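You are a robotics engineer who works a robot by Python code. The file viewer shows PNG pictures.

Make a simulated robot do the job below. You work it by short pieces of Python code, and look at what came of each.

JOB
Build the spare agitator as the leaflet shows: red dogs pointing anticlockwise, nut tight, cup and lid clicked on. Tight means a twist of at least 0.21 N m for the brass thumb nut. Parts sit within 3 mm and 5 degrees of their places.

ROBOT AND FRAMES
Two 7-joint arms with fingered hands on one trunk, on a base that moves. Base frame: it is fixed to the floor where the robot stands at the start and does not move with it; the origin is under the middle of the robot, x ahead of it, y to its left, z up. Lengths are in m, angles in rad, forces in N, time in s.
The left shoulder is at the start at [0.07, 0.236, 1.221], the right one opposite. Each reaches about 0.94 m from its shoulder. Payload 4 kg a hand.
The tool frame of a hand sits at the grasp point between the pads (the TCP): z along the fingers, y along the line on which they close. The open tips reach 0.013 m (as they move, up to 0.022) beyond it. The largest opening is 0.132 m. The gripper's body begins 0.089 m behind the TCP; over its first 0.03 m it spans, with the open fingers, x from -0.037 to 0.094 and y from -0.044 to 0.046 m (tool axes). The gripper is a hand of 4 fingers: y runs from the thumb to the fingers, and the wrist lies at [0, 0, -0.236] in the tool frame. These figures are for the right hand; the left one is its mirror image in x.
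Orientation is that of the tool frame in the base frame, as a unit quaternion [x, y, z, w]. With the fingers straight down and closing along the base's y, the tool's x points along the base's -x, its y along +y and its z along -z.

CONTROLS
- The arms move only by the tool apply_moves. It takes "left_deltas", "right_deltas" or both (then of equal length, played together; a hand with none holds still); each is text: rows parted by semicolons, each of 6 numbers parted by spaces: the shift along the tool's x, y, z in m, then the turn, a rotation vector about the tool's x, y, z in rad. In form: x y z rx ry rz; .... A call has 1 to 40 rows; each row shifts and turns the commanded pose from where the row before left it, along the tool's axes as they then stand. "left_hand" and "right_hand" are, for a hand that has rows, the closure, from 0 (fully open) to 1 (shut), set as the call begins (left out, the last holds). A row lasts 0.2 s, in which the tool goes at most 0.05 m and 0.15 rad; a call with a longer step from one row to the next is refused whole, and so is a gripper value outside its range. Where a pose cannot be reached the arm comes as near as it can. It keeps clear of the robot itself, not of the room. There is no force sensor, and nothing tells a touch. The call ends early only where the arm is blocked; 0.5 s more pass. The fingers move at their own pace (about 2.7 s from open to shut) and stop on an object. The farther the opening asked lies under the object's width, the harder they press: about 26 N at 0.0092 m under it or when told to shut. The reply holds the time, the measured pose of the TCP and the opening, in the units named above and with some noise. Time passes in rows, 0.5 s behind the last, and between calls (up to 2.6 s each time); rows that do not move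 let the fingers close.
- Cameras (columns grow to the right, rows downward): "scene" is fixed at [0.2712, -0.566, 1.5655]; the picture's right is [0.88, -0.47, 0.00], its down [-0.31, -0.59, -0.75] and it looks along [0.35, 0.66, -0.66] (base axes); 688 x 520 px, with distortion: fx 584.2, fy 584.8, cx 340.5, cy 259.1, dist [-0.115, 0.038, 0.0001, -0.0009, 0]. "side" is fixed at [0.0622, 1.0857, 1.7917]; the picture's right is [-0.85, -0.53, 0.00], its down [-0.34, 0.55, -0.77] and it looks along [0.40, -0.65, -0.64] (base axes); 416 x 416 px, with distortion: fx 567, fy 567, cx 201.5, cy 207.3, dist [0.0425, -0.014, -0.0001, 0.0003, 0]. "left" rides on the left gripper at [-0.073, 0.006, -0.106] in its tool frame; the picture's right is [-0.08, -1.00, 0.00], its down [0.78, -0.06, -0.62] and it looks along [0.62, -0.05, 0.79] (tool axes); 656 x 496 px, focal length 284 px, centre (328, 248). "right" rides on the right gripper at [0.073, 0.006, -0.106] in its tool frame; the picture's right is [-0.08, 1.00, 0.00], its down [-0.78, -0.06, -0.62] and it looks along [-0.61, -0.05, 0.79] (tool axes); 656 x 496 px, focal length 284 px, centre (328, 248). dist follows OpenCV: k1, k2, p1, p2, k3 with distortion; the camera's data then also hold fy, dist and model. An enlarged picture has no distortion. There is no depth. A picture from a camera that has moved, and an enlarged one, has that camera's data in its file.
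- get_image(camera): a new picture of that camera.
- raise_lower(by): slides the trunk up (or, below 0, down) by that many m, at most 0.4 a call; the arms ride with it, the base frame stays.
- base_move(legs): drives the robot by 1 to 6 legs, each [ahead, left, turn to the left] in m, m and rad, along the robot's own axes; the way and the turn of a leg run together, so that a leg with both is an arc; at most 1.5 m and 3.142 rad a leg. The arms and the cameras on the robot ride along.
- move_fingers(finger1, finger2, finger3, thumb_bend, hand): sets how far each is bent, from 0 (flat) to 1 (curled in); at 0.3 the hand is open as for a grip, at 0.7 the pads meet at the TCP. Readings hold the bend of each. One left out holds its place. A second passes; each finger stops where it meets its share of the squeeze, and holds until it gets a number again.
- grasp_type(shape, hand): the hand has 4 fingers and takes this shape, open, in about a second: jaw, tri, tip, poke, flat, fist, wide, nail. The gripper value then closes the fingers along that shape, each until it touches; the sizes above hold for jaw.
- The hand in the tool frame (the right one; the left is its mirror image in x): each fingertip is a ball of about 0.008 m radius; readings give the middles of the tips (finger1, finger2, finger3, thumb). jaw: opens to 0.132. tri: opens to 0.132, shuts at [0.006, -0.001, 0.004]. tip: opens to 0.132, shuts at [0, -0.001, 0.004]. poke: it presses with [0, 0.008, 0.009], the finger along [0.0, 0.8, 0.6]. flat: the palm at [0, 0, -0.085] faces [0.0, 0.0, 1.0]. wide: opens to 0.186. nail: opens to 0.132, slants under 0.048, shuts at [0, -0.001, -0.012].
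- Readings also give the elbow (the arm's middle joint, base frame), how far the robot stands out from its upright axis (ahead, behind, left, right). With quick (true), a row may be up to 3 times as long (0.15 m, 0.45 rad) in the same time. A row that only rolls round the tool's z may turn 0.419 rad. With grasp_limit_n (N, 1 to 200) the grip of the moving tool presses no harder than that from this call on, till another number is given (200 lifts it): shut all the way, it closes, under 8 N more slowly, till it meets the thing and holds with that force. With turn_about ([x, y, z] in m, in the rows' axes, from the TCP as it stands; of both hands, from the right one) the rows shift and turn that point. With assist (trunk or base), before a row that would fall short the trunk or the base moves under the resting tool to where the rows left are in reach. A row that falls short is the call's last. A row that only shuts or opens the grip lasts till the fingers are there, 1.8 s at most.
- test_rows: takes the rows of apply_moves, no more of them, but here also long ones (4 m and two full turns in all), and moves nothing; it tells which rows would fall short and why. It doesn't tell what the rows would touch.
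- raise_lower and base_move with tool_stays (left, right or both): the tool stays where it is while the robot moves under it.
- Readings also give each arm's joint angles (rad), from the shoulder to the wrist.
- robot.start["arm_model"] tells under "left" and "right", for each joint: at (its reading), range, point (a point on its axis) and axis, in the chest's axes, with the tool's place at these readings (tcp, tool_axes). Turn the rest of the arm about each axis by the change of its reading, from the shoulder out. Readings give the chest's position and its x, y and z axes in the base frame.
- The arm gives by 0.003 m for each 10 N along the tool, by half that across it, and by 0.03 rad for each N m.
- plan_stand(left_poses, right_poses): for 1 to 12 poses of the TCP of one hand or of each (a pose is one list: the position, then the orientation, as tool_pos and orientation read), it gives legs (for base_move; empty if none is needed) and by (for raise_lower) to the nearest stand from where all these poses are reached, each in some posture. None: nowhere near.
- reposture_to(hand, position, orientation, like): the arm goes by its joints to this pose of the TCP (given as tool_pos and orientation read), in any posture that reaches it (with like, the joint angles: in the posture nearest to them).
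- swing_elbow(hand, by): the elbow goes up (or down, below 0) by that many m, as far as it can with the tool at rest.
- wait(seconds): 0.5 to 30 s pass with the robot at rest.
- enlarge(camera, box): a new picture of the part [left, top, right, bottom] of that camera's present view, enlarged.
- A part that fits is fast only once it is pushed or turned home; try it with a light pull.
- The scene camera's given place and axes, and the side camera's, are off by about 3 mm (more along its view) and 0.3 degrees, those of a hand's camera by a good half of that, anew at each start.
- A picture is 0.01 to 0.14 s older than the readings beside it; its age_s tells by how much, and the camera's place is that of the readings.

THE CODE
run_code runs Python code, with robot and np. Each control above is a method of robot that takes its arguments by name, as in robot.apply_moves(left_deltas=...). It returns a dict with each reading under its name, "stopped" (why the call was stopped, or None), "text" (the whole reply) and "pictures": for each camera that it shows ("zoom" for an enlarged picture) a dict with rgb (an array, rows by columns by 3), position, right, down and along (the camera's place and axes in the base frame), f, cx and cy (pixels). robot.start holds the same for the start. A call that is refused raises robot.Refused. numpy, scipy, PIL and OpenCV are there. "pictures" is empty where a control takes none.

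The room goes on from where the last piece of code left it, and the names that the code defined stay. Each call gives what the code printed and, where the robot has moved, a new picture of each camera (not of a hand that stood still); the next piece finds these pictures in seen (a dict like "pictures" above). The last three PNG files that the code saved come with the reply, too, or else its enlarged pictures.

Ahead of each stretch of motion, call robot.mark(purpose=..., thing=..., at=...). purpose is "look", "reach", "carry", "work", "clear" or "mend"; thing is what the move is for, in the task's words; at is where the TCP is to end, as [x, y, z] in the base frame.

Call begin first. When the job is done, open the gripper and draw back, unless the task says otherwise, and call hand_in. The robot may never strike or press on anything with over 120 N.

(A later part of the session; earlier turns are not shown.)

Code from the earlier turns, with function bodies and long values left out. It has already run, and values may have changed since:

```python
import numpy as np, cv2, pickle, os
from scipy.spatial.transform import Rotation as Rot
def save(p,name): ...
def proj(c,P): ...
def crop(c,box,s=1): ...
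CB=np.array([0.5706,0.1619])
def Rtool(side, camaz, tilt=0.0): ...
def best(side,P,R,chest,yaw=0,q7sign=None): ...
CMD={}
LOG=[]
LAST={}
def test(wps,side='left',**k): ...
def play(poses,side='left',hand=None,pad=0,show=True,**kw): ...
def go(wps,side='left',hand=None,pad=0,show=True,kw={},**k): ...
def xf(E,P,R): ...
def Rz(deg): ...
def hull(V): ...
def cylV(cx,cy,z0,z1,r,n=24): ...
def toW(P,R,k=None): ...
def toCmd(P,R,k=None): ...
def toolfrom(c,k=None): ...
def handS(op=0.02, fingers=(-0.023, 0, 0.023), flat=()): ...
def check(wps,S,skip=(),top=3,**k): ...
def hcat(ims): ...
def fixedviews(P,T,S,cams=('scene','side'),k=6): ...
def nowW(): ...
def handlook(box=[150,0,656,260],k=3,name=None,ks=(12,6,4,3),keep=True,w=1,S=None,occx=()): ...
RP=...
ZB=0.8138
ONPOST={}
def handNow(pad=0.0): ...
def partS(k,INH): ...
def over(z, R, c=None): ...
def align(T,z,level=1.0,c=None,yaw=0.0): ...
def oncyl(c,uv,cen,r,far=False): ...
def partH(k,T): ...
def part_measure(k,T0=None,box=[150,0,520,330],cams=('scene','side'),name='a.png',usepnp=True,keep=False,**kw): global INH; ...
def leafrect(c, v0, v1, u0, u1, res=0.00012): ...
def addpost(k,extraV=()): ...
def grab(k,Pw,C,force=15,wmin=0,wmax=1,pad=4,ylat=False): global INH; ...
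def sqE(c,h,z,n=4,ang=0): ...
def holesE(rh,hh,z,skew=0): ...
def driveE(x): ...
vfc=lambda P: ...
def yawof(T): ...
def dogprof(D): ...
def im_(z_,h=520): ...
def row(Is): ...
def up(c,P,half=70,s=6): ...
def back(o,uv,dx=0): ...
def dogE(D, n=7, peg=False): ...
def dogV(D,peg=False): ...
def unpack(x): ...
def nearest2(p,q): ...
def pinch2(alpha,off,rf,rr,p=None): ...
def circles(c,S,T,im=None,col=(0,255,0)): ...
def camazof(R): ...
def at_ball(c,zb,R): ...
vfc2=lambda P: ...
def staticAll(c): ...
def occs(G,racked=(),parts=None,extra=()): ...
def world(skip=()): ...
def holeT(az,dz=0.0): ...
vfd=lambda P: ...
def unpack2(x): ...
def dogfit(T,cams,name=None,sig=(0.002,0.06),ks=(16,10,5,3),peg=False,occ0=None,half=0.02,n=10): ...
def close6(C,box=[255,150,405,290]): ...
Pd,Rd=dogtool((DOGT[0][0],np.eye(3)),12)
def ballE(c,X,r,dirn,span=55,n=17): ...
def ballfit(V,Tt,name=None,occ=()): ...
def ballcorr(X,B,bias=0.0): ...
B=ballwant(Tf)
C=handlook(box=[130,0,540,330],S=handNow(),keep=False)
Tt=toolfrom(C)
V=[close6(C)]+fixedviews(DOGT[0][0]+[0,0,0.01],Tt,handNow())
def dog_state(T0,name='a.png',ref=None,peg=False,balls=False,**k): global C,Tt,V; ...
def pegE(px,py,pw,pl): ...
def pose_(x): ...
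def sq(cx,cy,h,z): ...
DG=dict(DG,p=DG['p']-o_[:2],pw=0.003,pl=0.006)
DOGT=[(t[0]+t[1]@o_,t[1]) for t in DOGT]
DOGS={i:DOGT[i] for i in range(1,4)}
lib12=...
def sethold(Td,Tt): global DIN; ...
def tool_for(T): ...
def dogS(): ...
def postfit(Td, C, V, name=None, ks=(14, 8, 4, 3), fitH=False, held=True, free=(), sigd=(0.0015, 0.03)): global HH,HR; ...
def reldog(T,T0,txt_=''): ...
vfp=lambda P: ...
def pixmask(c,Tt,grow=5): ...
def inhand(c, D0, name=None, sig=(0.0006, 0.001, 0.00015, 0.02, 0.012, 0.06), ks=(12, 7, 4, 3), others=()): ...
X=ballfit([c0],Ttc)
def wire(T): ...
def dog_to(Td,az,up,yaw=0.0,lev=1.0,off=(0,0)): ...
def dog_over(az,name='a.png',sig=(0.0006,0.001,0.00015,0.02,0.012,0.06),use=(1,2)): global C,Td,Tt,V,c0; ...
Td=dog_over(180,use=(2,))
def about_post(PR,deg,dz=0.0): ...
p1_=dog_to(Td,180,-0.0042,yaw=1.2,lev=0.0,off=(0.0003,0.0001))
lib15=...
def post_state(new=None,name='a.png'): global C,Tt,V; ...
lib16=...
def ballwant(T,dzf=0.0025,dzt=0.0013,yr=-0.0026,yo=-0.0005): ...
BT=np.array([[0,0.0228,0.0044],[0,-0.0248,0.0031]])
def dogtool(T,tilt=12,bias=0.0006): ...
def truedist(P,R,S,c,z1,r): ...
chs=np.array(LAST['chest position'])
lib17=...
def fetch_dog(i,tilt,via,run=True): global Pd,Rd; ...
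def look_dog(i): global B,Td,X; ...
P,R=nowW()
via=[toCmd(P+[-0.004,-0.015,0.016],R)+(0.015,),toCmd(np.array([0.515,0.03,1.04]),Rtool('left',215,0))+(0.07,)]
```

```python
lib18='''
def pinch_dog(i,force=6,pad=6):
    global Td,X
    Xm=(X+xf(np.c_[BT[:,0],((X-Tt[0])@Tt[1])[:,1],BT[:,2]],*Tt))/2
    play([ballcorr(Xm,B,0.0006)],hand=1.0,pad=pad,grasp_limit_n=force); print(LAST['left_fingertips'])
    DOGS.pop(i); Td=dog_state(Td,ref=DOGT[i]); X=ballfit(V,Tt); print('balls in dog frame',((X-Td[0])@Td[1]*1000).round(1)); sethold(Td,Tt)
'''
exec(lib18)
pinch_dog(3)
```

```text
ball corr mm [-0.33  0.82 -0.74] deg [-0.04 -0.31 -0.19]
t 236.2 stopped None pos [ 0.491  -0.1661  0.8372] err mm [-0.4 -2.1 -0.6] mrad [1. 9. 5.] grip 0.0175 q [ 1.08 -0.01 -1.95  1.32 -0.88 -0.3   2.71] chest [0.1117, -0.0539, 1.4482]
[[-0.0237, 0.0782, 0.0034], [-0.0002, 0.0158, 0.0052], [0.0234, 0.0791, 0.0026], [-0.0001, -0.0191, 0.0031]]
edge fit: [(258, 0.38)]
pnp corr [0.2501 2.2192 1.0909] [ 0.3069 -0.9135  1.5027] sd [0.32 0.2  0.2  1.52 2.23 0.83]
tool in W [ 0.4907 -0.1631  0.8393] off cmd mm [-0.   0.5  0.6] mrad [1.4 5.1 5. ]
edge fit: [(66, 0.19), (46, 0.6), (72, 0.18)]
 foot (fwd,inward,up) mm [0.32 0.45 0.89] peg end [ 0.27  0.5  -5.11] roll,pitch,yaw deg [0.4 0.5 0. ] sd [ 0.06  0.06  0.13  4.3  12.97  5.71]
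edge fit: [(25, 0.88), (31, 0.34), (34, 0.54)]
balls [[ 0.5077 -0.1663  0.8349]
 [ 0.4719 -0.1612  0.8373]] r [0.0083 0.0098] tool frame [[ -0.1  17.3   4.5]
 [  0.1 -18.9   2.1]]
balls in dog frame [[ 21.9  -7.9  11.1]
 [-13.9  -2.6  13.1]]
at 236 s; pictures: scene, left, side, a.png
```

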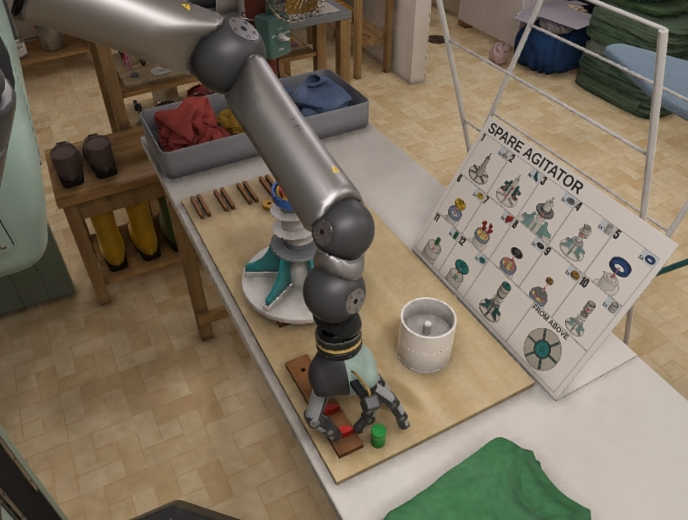

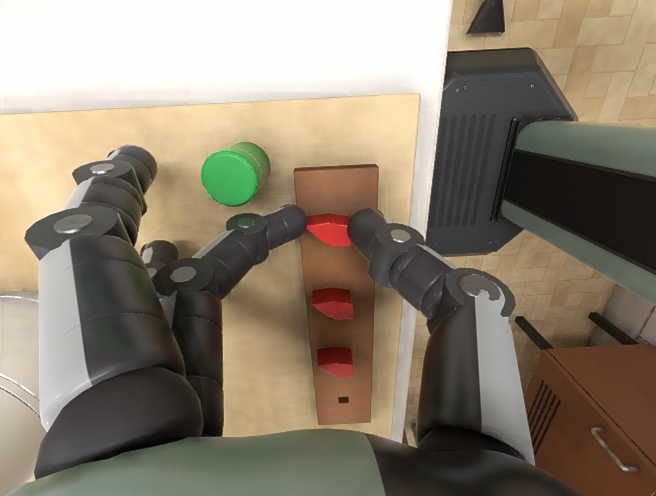

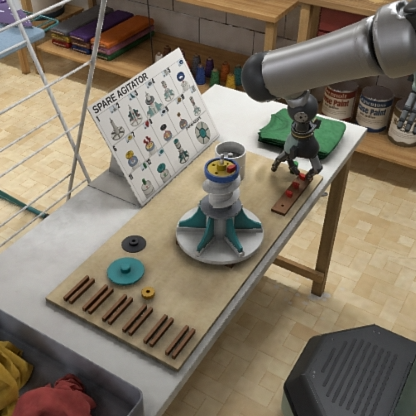

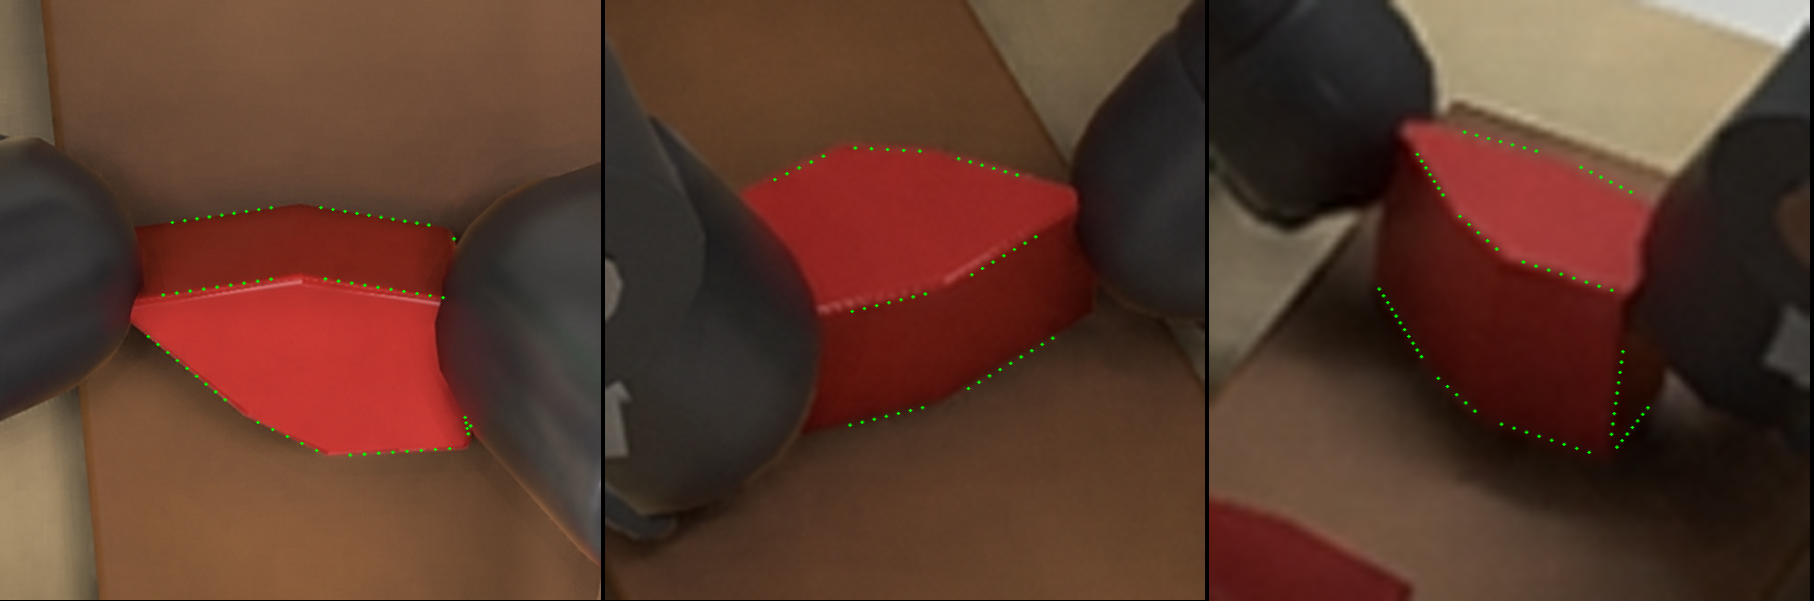

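```python
lib19='''
def carry_dog(az,via,run=True,up=0.0098):
    Ph,Rh=tool_for((holeT(az,up)[0],Rz(1.5)@holeT(az)[1])); P,R=nowW()
    wc=[toCmd(P+[0,0,0.014],R)+(0.003,),toCmd(P+[0,0,0.04],R)+(0.022,)]+via(Ph,Rh)+[toCmd(Ph+[0,0,0.018],Rh)+(0.008,),toCmd(Ph,Rh)]
    vf=lambda Q: 0.012 if np.linalg.norm(Q-Ph)<0.02 else (0.007 if np.linalg.norm(Q-P)<0.011 else 0.04)
    check(wc,np.vstack([handNow(),dogS()]),top=5,vf=vf,skip=('rack','table')); r=test(wc,vf=vf)
    if not run or 'every row is in reach' not in r['text']: return False
    robot.mark(purpose='carry',thing='red dog',at=tool_for(holeT(az))[0].tolist())
    go(wc,vf=vf); return True
'''
exec(lib19)
via270=lambda Ph,Rh:[toCmd(np.array([0.55,0.02,1.045]),Rh)+(0.06,),toCmd(Ph+[0,-0.02,0.04],Rh)+(0.02,)]
if carry_dog(270,via270): Td=dog_over(270,sig=(0.0006,0.001,0.0004,0.03,0.03,0.06))
```

```text
clear
   (0.8, 'set28', 'row', 55, [0.005, -0.008, 0.021, 0.0])
   (3.2, 'green', 'row', 0, [-0.0, 0.029, -0.009, 0.01])
   (3.8, 'set29', 'row', 55, [0.005, -0.008, 0.021, 0.0])
   (5.0, 'dog190', 'row', 55, [-0.0, -0.021, -0.002, 0.01])
   (6.5, 'set30', 'row', 54, [0.012, -0.003, 0.013, 0.0])
16 rows; every row is in reach
left fingertips at the last pose, as now bent (base frame): [[0.647, 0.098, 1.055], [0.589, 0.129, 1.048], [0.655, 0.142, 1.046], [0.555, 0.135, 1.05]]
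t 239.9 stopped None pos [0.5749 0.1326 1.0542] err mm [ 1.  -1.8  2. ] mrad [4. 1. 3.] grip 0.0175 q [ 1.51  0.86 -1.77  1.94 -1.18 -0.    2.48] chest [0.1112, -0.0513, 1.4471]
edge fit: [(1104, 0.5)]
pnp corr [-1.3927  1.6376 -1.8308] [0.0756 0.4462 0.3238] sd [0.1  0.08 0.1  0.26 0.38 0.26]
tool in W [0.573  0.1348 1.0529] off cmd mm [-0.7  0.2 -0.3] mrad [3.  1.1 2.8]
edge fit: [(222, 0.41), (234, 0.35), (377, 0.37)]
carrier [-0.42 -0.22] yaw -93.42 cam offs [ 0.4 -0.4  0.1  0.7  3.4 -0.  -0.2 -0.2 -0.5 -0.3 -0.1 -0. ]
  dog at 180 [-0.14  0.21  0.  ] yaw in hole -2.3
edge fit: [(139, 0.15), (120, 0.24), (158, 0.32)]
slip (fwd,in,up) mm [0.06 0.09 0.06] deg [-0.2  0.1  0.2]
rel hole foot (fwd,inward,up) mm [-0.57 -0.02  9.74] peg end [-0.61 -0.03  3.74] roll,pitch,yaw deg [-0.   0.3  2. ] sd [0.04 0.03 0.06 2.84 6.5  3.5 ]
at 240 s; pictures: scene, left, side
```

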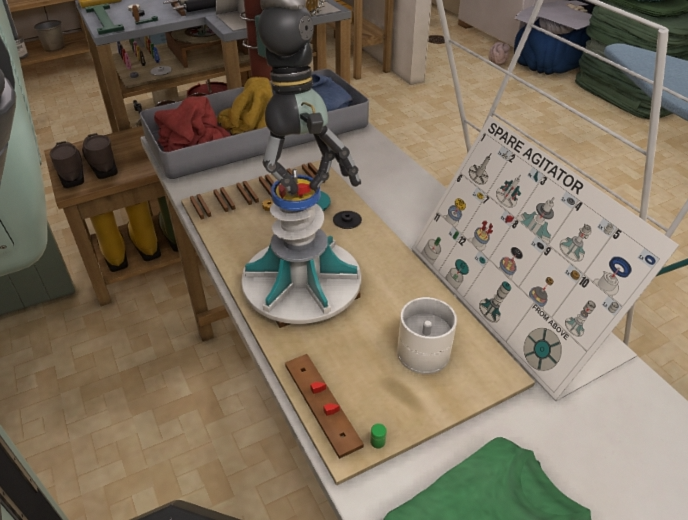

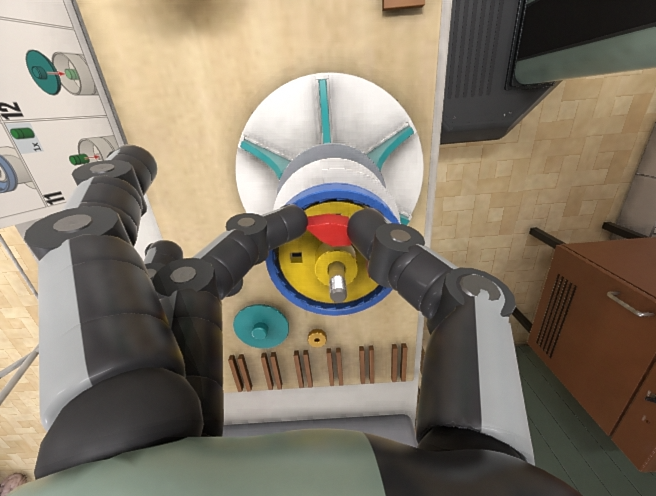

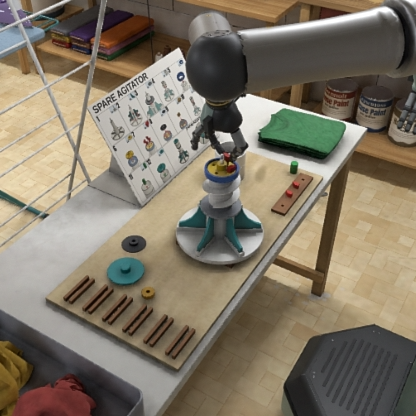

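```python
def pegerr(az): H=holeT(az); return H[1].T@(Td[0]+Td[1]@[0,0,-DG['pl']]-H[0])
def peek(az,name='a.png'):
    ims=[]
    for c in postfit.cams:
        m=holeT(az)[0]+[0,0,0.006]; u=proj(c,m)[0]; h=0.026*c['f']/np.linalg.norm(m-c['position']); ims.append(crop(c,[u[0]-h,u[1]-h*0.8,u[0]+h,u[1]+h*0.8],290/h)['rgb'])
    save(hcat(ims),name)
play([dog_to(Td,270,0.0009,yaw=1.0,lev=0.0)])
Td=dog_over(270,name=None); e=pegerr(270)
if np.abs(e[:2]).max()<0.0003 and e[2]>-0.0002:
    play([dog_to(Td,270,z,yaw=1.0,lev=0.0) for z in (-0.0012,-0.003,-0.0045,-0.0055)])
    Td=dog_over(270,name=None)
peek(270)
```

```text
t 240.3 stopped None pos [0.5739 0.1327 1.0501] err mm [-0.5 -1.6  0.7] mrad [3. 3. 4.] grip 0.0175 q [ 1.5   0.86 -1.77  1.93 -1.18  0.    2.45] chest [0.1115, -0.0516, 1.4471]
edge fit: [(1086, 0.5)]
pnp corr [-0.2412  0.801  -0.964 ] [ 1.9862 -0.3808  1.3419] sd [0.1  0.08 0.09 0.26 0.36 0.26]
tool in W [0.5735 0.1342 1.05  ] off cmd mm [-0.7 -0.2 -0.3] mrad [4.  2.  3.9]
edge fit: [(206, 0.35), (228, 0.44), (366, 0.41)]
carrier [-0.44 -0.19] yaw -93.34 cam offs [ 0.3 -0.4  0.2  0.5  2.2  0.5 -0.2 -0.2 -0.5 -0.3 -0.1 -0. ]
  dog at 180 [-0.26  0.33  0.  ] yaw in hole -2.5
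edge fit: [(136, 0.13), (121, 0.23), (155, 0.28)]
slip (fwd,in,up) mm [ 0.    0.02 -0.04] deg [0. 0. 0.]
rel hole foot (fwd,inward,up) mm [ 0.1  -0.46  6.87] peg end [ 0.06 -0.46  0.87] roll,pitch,yaw deg [0.  0.3 1. ] sd [0.04 0.03 0.06 2.81 5.99 3.48]
at 240 s; pictures: scene, side, a.png
```

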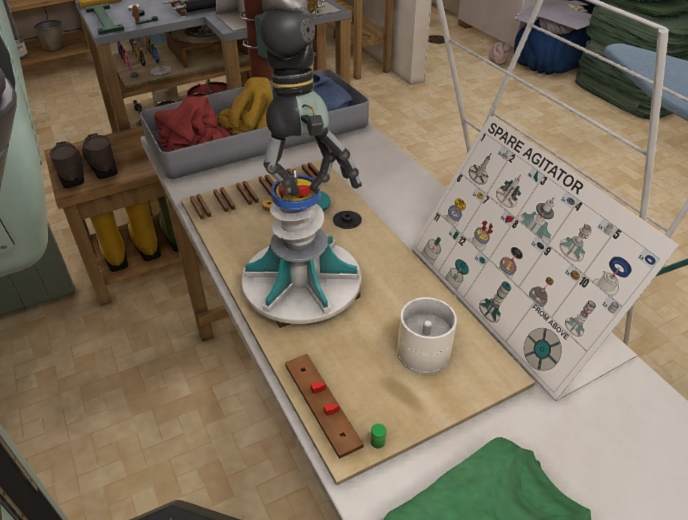

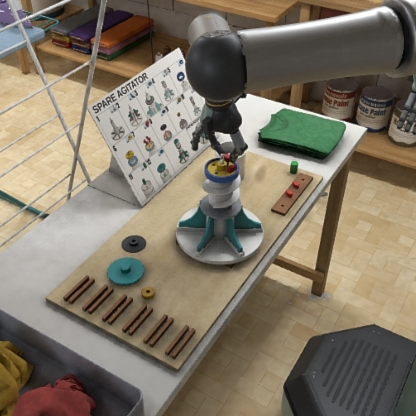

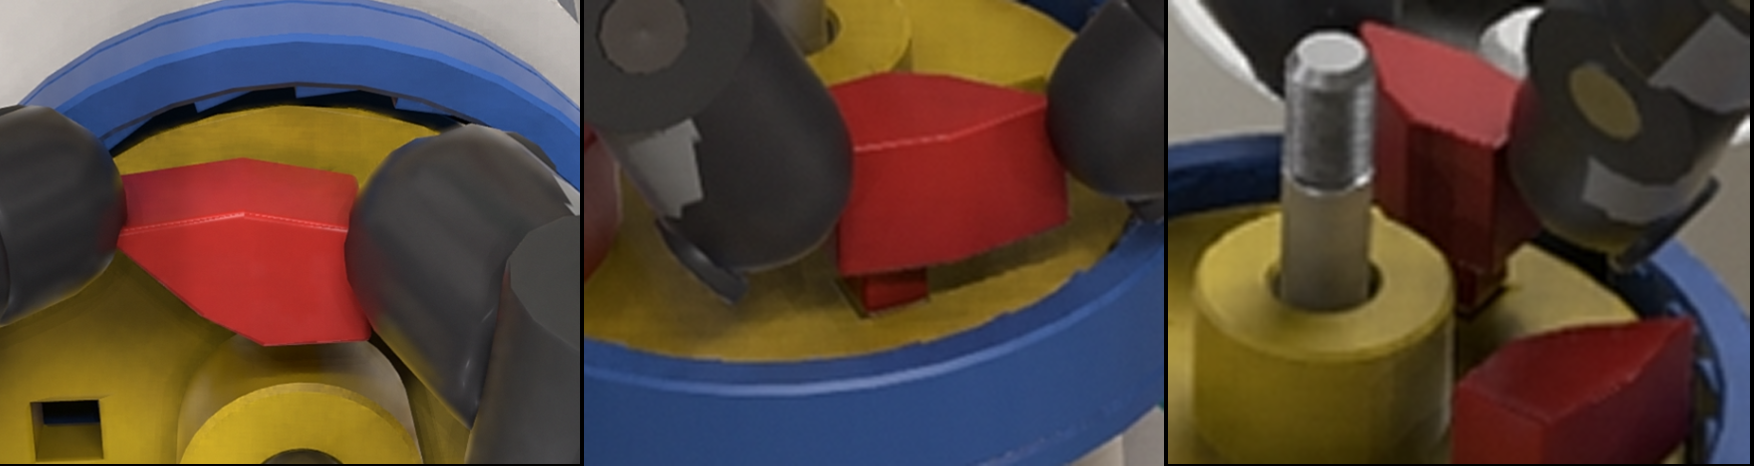

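```python
play([dog_to(Td,270,z,yaw=1.0,lev=0.0,off=(0,0.0001)) for z in (0.0005,-0.0006,-0.002)])
Td=dog_over(270,name=None); e=pegerr(270)
if e[2]<-0.0009:
    play([dog_to(Td,270,z,yaw=1.0,lev=0.0) for z in (-0.0038,-0.0054)])
    Td=dog_over(270,name=None)
peek(270)
```

```text
t 241.2 stopped None pos [0.5739 0.1346 1.0475] err mm [-0.5 -0.2  1. ] mrad [3. 3. 4.] grip 0.0175 q [ 1.5   0.86 -1.78  1.93 -1.18 -0.    2.45] chest [0.1115, -0.0516, 1.4471]
edge fit: [(1079, 0.48)]
pnp corr [-0.5411 -0.3932 -1.3881] [ 1.9072 -0.5929  0.9175] sd [0.09 0.08 0.09 0.26 0.36 0.26]
tool in W [0.5733 0.1347 1.0469] off cmd mm [-0.9 -0.4 -0.5] mrad [3.9 1.8 4.1]
edge fit: [(211, 0.41), (212, 0.34), (339, 0.4)]
carrier [-0.42 -0.22] yaw -93.38 cam offs [ 0.4 -0.4  0.1  0.3  2.8 -0.6 -0.2 -0.2 -0.4 -0.3 -0.1 -0. ]
  dog at 180 [-0.2   0.27  0.  ] yaw in hole -2.2
edge fit: [(139, 0.21), (115, 0.34), (131, 0.43)]
slip (fwd,in,up) mm [ 0.04 -0.    0.03] deg [ 0.1 -0.1 -0. ]
rel hole foot (fwd,inward,up) mm [-0.13  0.    3.77] peg end [-0.16  0.01 -2.23] roll,pitch,yaw deg [0.1 0.3 0.9] sd [0.04 0.03 0.06 2.83 6.72 3.59]
t 242.1 stopped None pos [0.5742 0.1332 1.0454] err mm [-0.4 -1.6  2. ] mrad [3. 1. 4.] grip 0.0176 q [ 1.49  0.85 -1.78  1.92 -1.17 -0.01  2.45] chest [0.1112, -0.0515, 1.4471]
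edge fit: [(1063, 0.54)]
pnp corr [-0.9303  0.4374 -1.7871] [1.9397 0.2615 0.4239] sd [0.09 0.08 0.1  0.26 0.35 0.26]
tool in W [0.5731 0.1344 1.0442] off cmd mm [-1.3 -0.6 -0.1] mrad [3.8 0.7 3.1]
edge fit: [(217, 0.48), (194, 0.44), (326, 0.47)]
carrier [-0.43 -0.41] yaw -92.86 cam offs [ 0.4  0.2 -0.  -2.1  2.4  0.1 -0.3 -0.2 -0.5 -0.3 -0.1 -0.1]
  dog at 180 [-0.7   0.23  0.  ] yaw in hole -2.9
edge fit: [(138, 0.26), (114, 0.44), (145, 0.67)]
slip (fwd,in,up) mm [-0.04 -0.03  0.26] deg [ 0.5 -0.3  0. ]
rel hole foot (fwd,inward,up) mm [-0.44  0.16  1.06] peg end [-0.42  0.21 -4.94] roll,pitch,yaw deg [ 0.5 -0.2  0.5] sd [0.05 0.03 0.06 2.88 7.31 3.63]
at 242 s; pictures: scene, left, side, a.png
```

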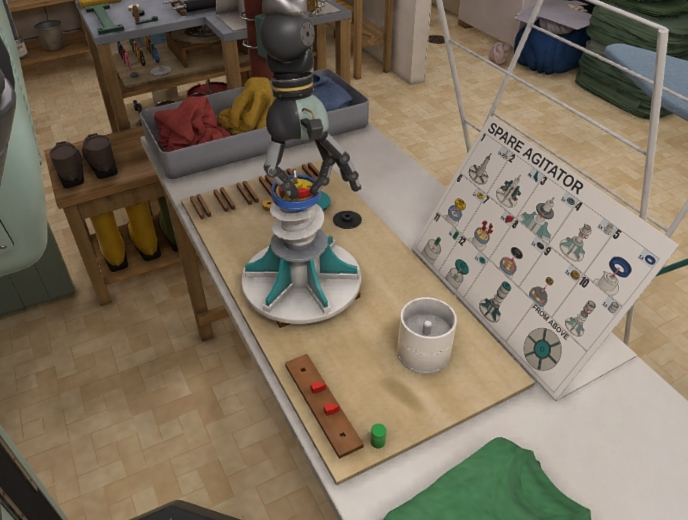

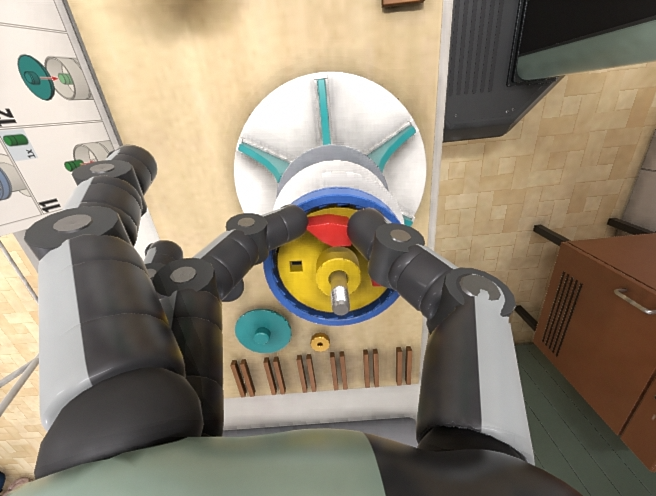

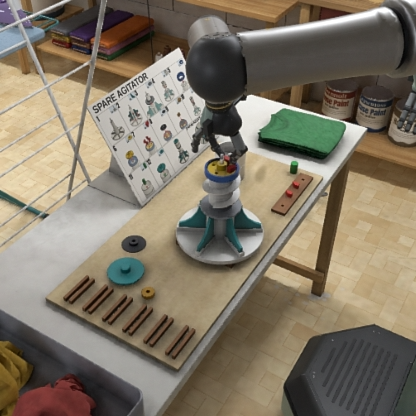

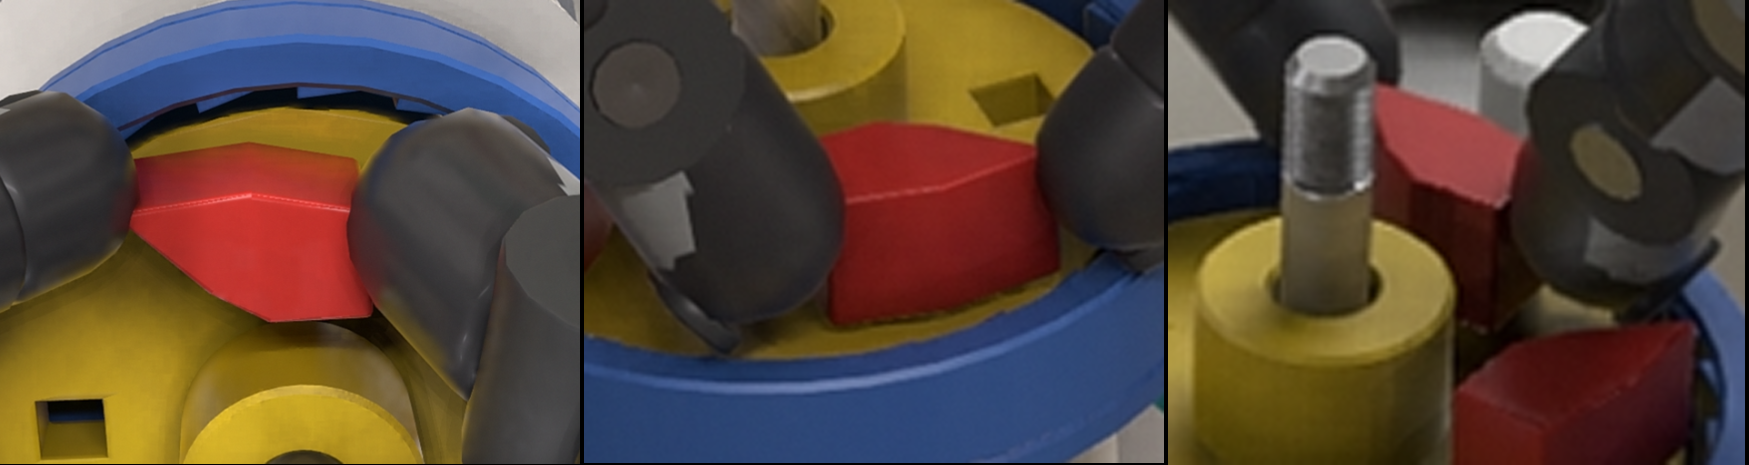

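```python
play([about_post(CMD['left'],2.0,0.0002),about_post(CMD['left'],4.2,0.0003)],hand=1.0,grasp_limit_n=2)
print(LAST['left_fingertips'])
ONPOST['yellow']=(ONPOST['yellow'][0],Rz(-91.5)); DOGS[190]=(holeT(180)[0],Rz(-2.4)@holeT(180)[1])
Td=dog_over(270,name=None,sig=(0.0006,0.001,0.0004,0.03,0.03,0.06)); peek(270)
```

```text
t 243.0 stopped None pos [0.5747 0.1349 1.0437] err mm [-1.8 -0.3  0. ] mrad [3. 6. 4.] grip 0.0187 q [ 1.48  0.86 -1.77  1.93 -1.17 -0.02  2.52] chest [0.1114, -0.0516, 1.4471]
[[-0.0235, 0.0879, -0.002], [-0.0002, 0.0169, 0.005], [0.0239, 0.088, -0.0014], [-0.0005, -0.0196, 0.0032]]
edge fit: [(1003, 0.55)]
pnp corr [ 0.1849 -0.2371 -0.1908] [ 2.3287 -2.2037  3.8197] sd [0.08 0.08 0.09 0.26 0.34 0.27]
tool in W [0.5751 0.1352 1.0445] off cmd mm [-1.2 -0.2 -0.1] mrad [4.6 1.9 6.7]
edge fit: [(232, 0.49), (203, 0.34), (320, 0.37)]
carrier [-0.47 -0.03] yaw -90.14 cam offs [ 0.  -0.   0.  -0.1  0.5  0.2 -0.7  0.1 -0.3 -0.6 -0.  -0.3]
  dog at 180 [-0.5   0.14  0.  ] yaw in hole -2.1
edge fit: [(147, 0.21), (119, 0.36), (144, 0.45)]
slip (fwd,in,up) mm [-0.1  0.1 -0.3] deg [-0.5 -0.7  0.4]
rel hole foot (fwd,inward,up) mm [0.11 0.31 1.09] peg end [ 0.21  0.32 -4.9 ] roll,pitch,yaw deg [ 0.1 -1.   2.5] sd [0.04 0.03 0.07 2.91 7.33 3.58]
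at 243 s; pictures: scene, left, side, a.png
```

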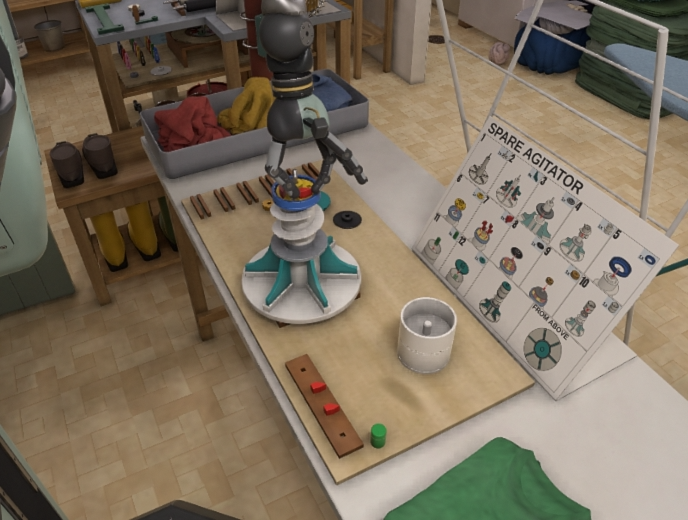

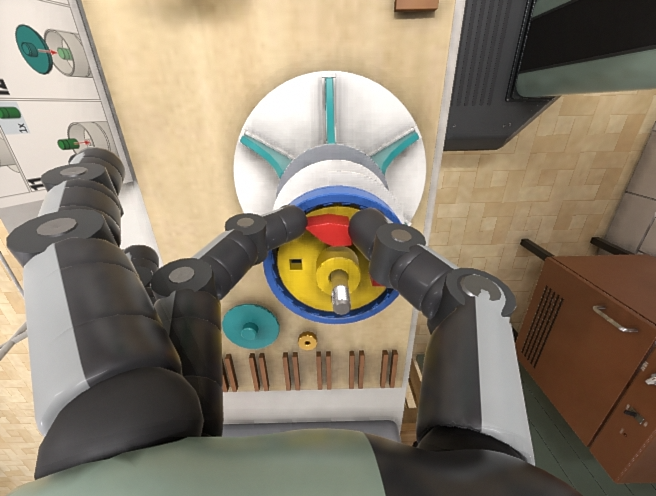

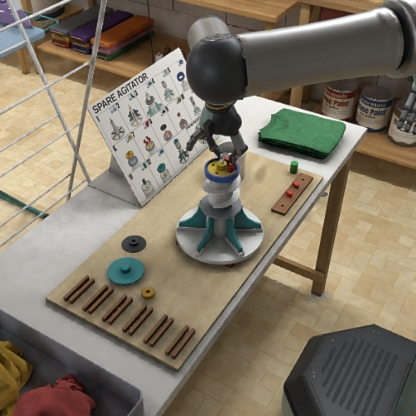

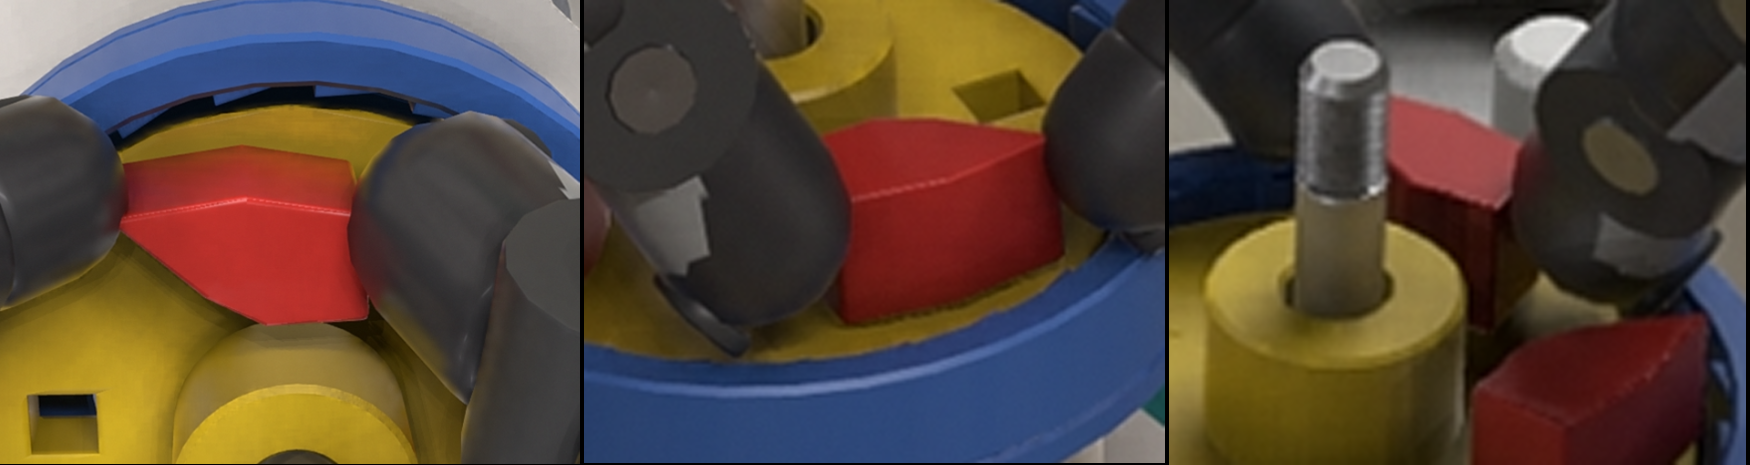

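```python
src=lib12[lib12.index('def postfit'):lib12.index('def dog_over')]
src=src.replace("sg+=[0.0004,0.0004,0.03]*len(keys)","sg+=[0.0004,0.0004,0.03]*len(keys)+[0.0007]*2").replace("*Y),Er]","*Y),Er+np.r_[x[-2:],0,0,0,0]]")
src=src.replace("T,Y,cams,Ds=un(x); ONPOST['yellow']=Y; DOGS.update(Ds)","T,Y,cams,Ds=un(x); FN=fn(x); ONPOST['yellow']=Y; DOGS.update(Ds); ONPOST['blue']=(Bl[0]+np.r_[x[-2:],0],Bl[1]); print('ring',((ONPOST['blue'][0][:2]-CB)*1000).round(2))").replace("for c,E in fn(x):\n            m=T[0]-","for c,E in FN:\n            m=T[0]-").replace("310/h","290/h")
exec(src)
P,R=CMD['left']
robot.mark(purpose='clear',thing='red dog',at=(P+[0,0,0.02]).tolist())
play([(P,R),(P,R),(P+[0,0,0.001],R),(P+[0,0,0.007],R),(P+[0,0,0.02],R)],hand=0.81)
post_state(270)
```

```text
t 245.1 stopped None pos [0.5755 0.1336 1.0658] err mm [-1.  -1.6  2.1] mrad [5. 4. 4.] grip 0.0252 q [ 1.52  0.87 -1.76  1.96 -1.2  -0.    2.54] chest [0.1116, -0.0505, 1.4511]
edge fit: [(1153, 0.54)]
pnp corr [-1.7473  0.5186 -1.3026] [ 1.0565 -2.5933  2.8752] sd [0.09 0.08 0.11 0.28 0.34 0.26]
tool in W [0.5739 0.1347 1.065 ] off cmd mm [-2.4 -0.6  0.5] mrad [4.2 0.5 5.9]
edge fit: [(257, 0.46), (286, 0.46), (340, 0.45)]
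ring [ 0.38 -0.55]
carrier [ 0.33 -0.05] yaw -89.91 cam offs [ 1.1 -0.2 -0.1 -0.4  1.7  0.3 -0.1 -0.1 -0.3  0.   0.2 -0.2]
  dog at 180 [-0.37  0.15  0.  ] yaw in hole -2.3
  dog at 270 [-0.    0.22  0.  ] yaw in hole 2.5
edge fit: [(106, 0.28), (120, 0.31), (74, 0.24)]
new dog foot (fwd,inward,up) mm [-0.04  0.15  0.27] peg end [-0.05  0.17 -5.73] roll,pitch,yaw deg [0.2 0.1 2.6] sd [0.03 0.04 0.08 4.39 6.78 4.88]
at 245 s; pictures: scene, left, side, a.png, b.png
```

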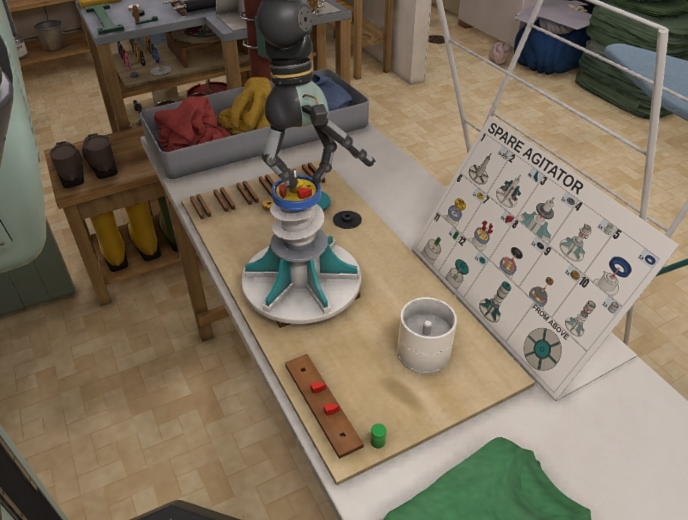

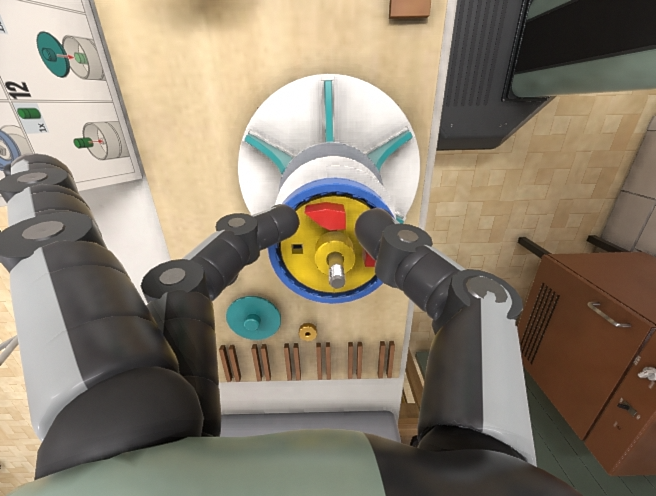

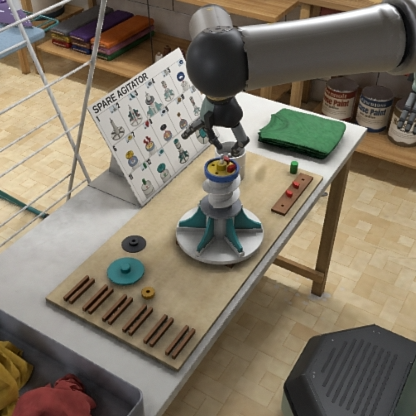

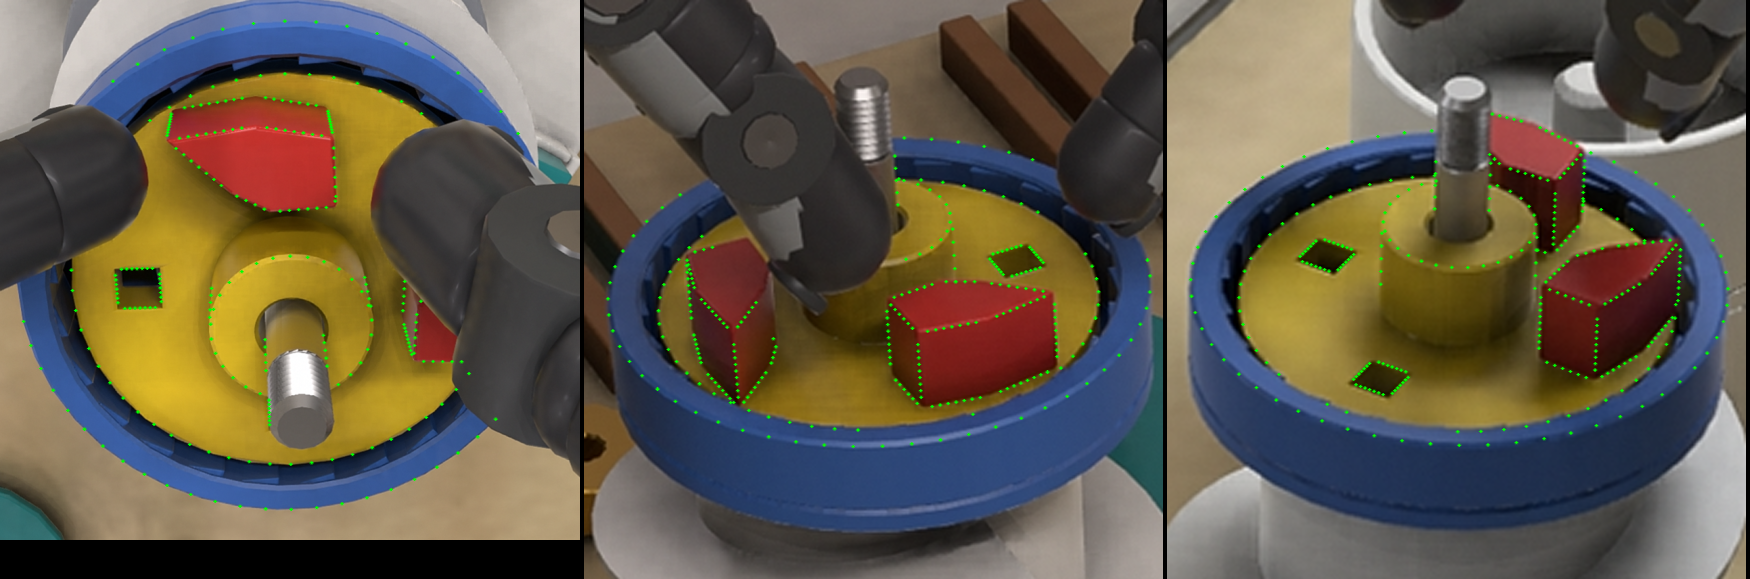

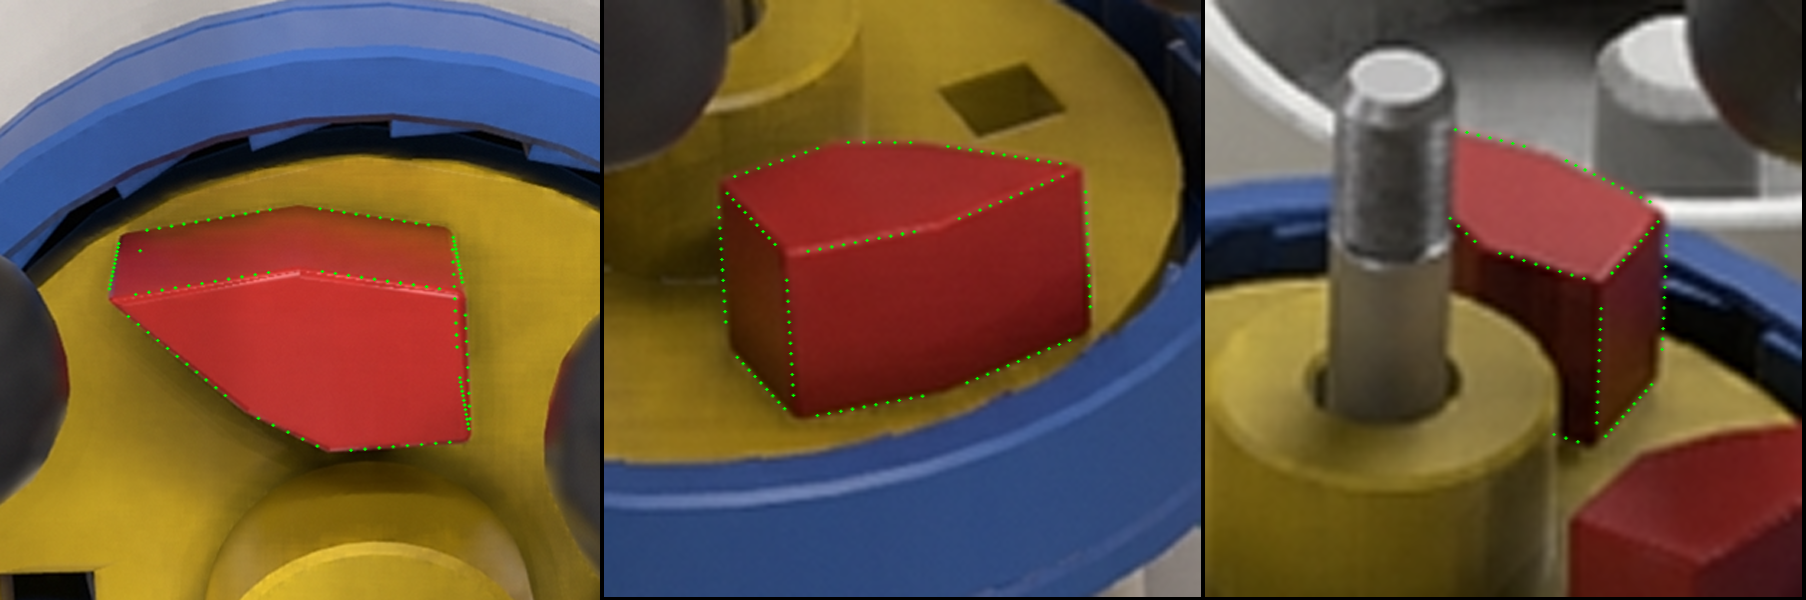

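```python
P,R=nowW()
via=[toCmd(P+[-0.002,-0.012,0.012],R)+(0.012,),toCmd(np.array([0.53,0.02,1.03]),Rtool('left',262,-6))+(0.07,)]
fetch_dog(2,8,via)
```

```text
clear
   (2.7, 'rack', 'row', 48, [0.0, -0.024, 0.004, 0.01])
   (12.8, 'table', 'row', 48, [0.0, -0.024, 0.004, 0.01])
   (14.9, 'set30', 'row', 0, [0.0, -0.024, 0.004, 0.01])
   (15.2, 'dog190', 'row', 0, [0.0, -0.024, 0.004, 0.01])
12 rows; every row is in reach
left fingertips at the last pose, as now bent (base frame): [[0.589, -0.16, 0.846], [0.511, -0.125, 0.834], [0.594, -0.115, 0.853], [0.47, -0.119, 0.835]]
t 247.9 stopped None pos [ 0.4909 -0.1223  0.8396] err mm [-0.7 -1.   1. ] mrad [ 4. -0.  1.] grip 0.0289 q [ 1.09 -0.21 -1.99  1.13 -1.23 -0.35  2.85] chest [0.1123, -0.0542, 1.4494]
edge fit: [(353, 0.56)]
pnp corr [ 0.7293  1.9479 -0.5949] [ 2.152  -1.3467  0.2965] sd [0.19 0.07 0.13 0.76 1.54 0.44]
tool in W [ 0.4912 -0.1197  0.8399] off cmd mm [0.3 1.3 0.4] mrad [ 4.7 -1.6  0.9]
edge fit: [(250, 0.75)]
pnp corr [ 0.5448  0.9058 -0.3607] [ 2.7722 -2.1418  0.1652] sd [0.23 0.11 0.17 0.95 1.83 0.52]
tool in W [ 0.4912 -0.1206  0.8402] off cmd mm [0.2 0.3 0.7] mrad [ 5.3 -2.4  0.7]
edge fit: [(117, 0.73), (90, 2.11), (109, 0.4)]
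 foot (fwd,inward,up) mm [-0.38 -0.51 -0.04] peg end [-0.53 -0.49 -6.04] roll,pitch,yaw deg [0.2 1.5 1.3] sd [0.03 0.08 0.09 5.88 6.43 6.12]
edge fit: [(31, 0.82), (34, 1.23), (34, 0.32)]
balls [[ 0.5145 -0.1224  0.8355]
 [ 0.467  -0.1168  0.8372]] r [0.0083 0.0098] tool frame [[  0.7  23.4   4.8]
 [  0.2 -24.4   3.1]]
want [[ 0.509  -0.1218  0.8341]
 [ 0.4694 -0.1176  0.8353]]
ball corr mm [-0.98 -0.14 -1.66] deg [-0.01 -0.24  0.67]
ball corr mm [-0.92  0.3  -1.8 ] deg [0.05 0.1  1.29]
at 248 s; pictures: scene, left, side, a.png, b.png
```

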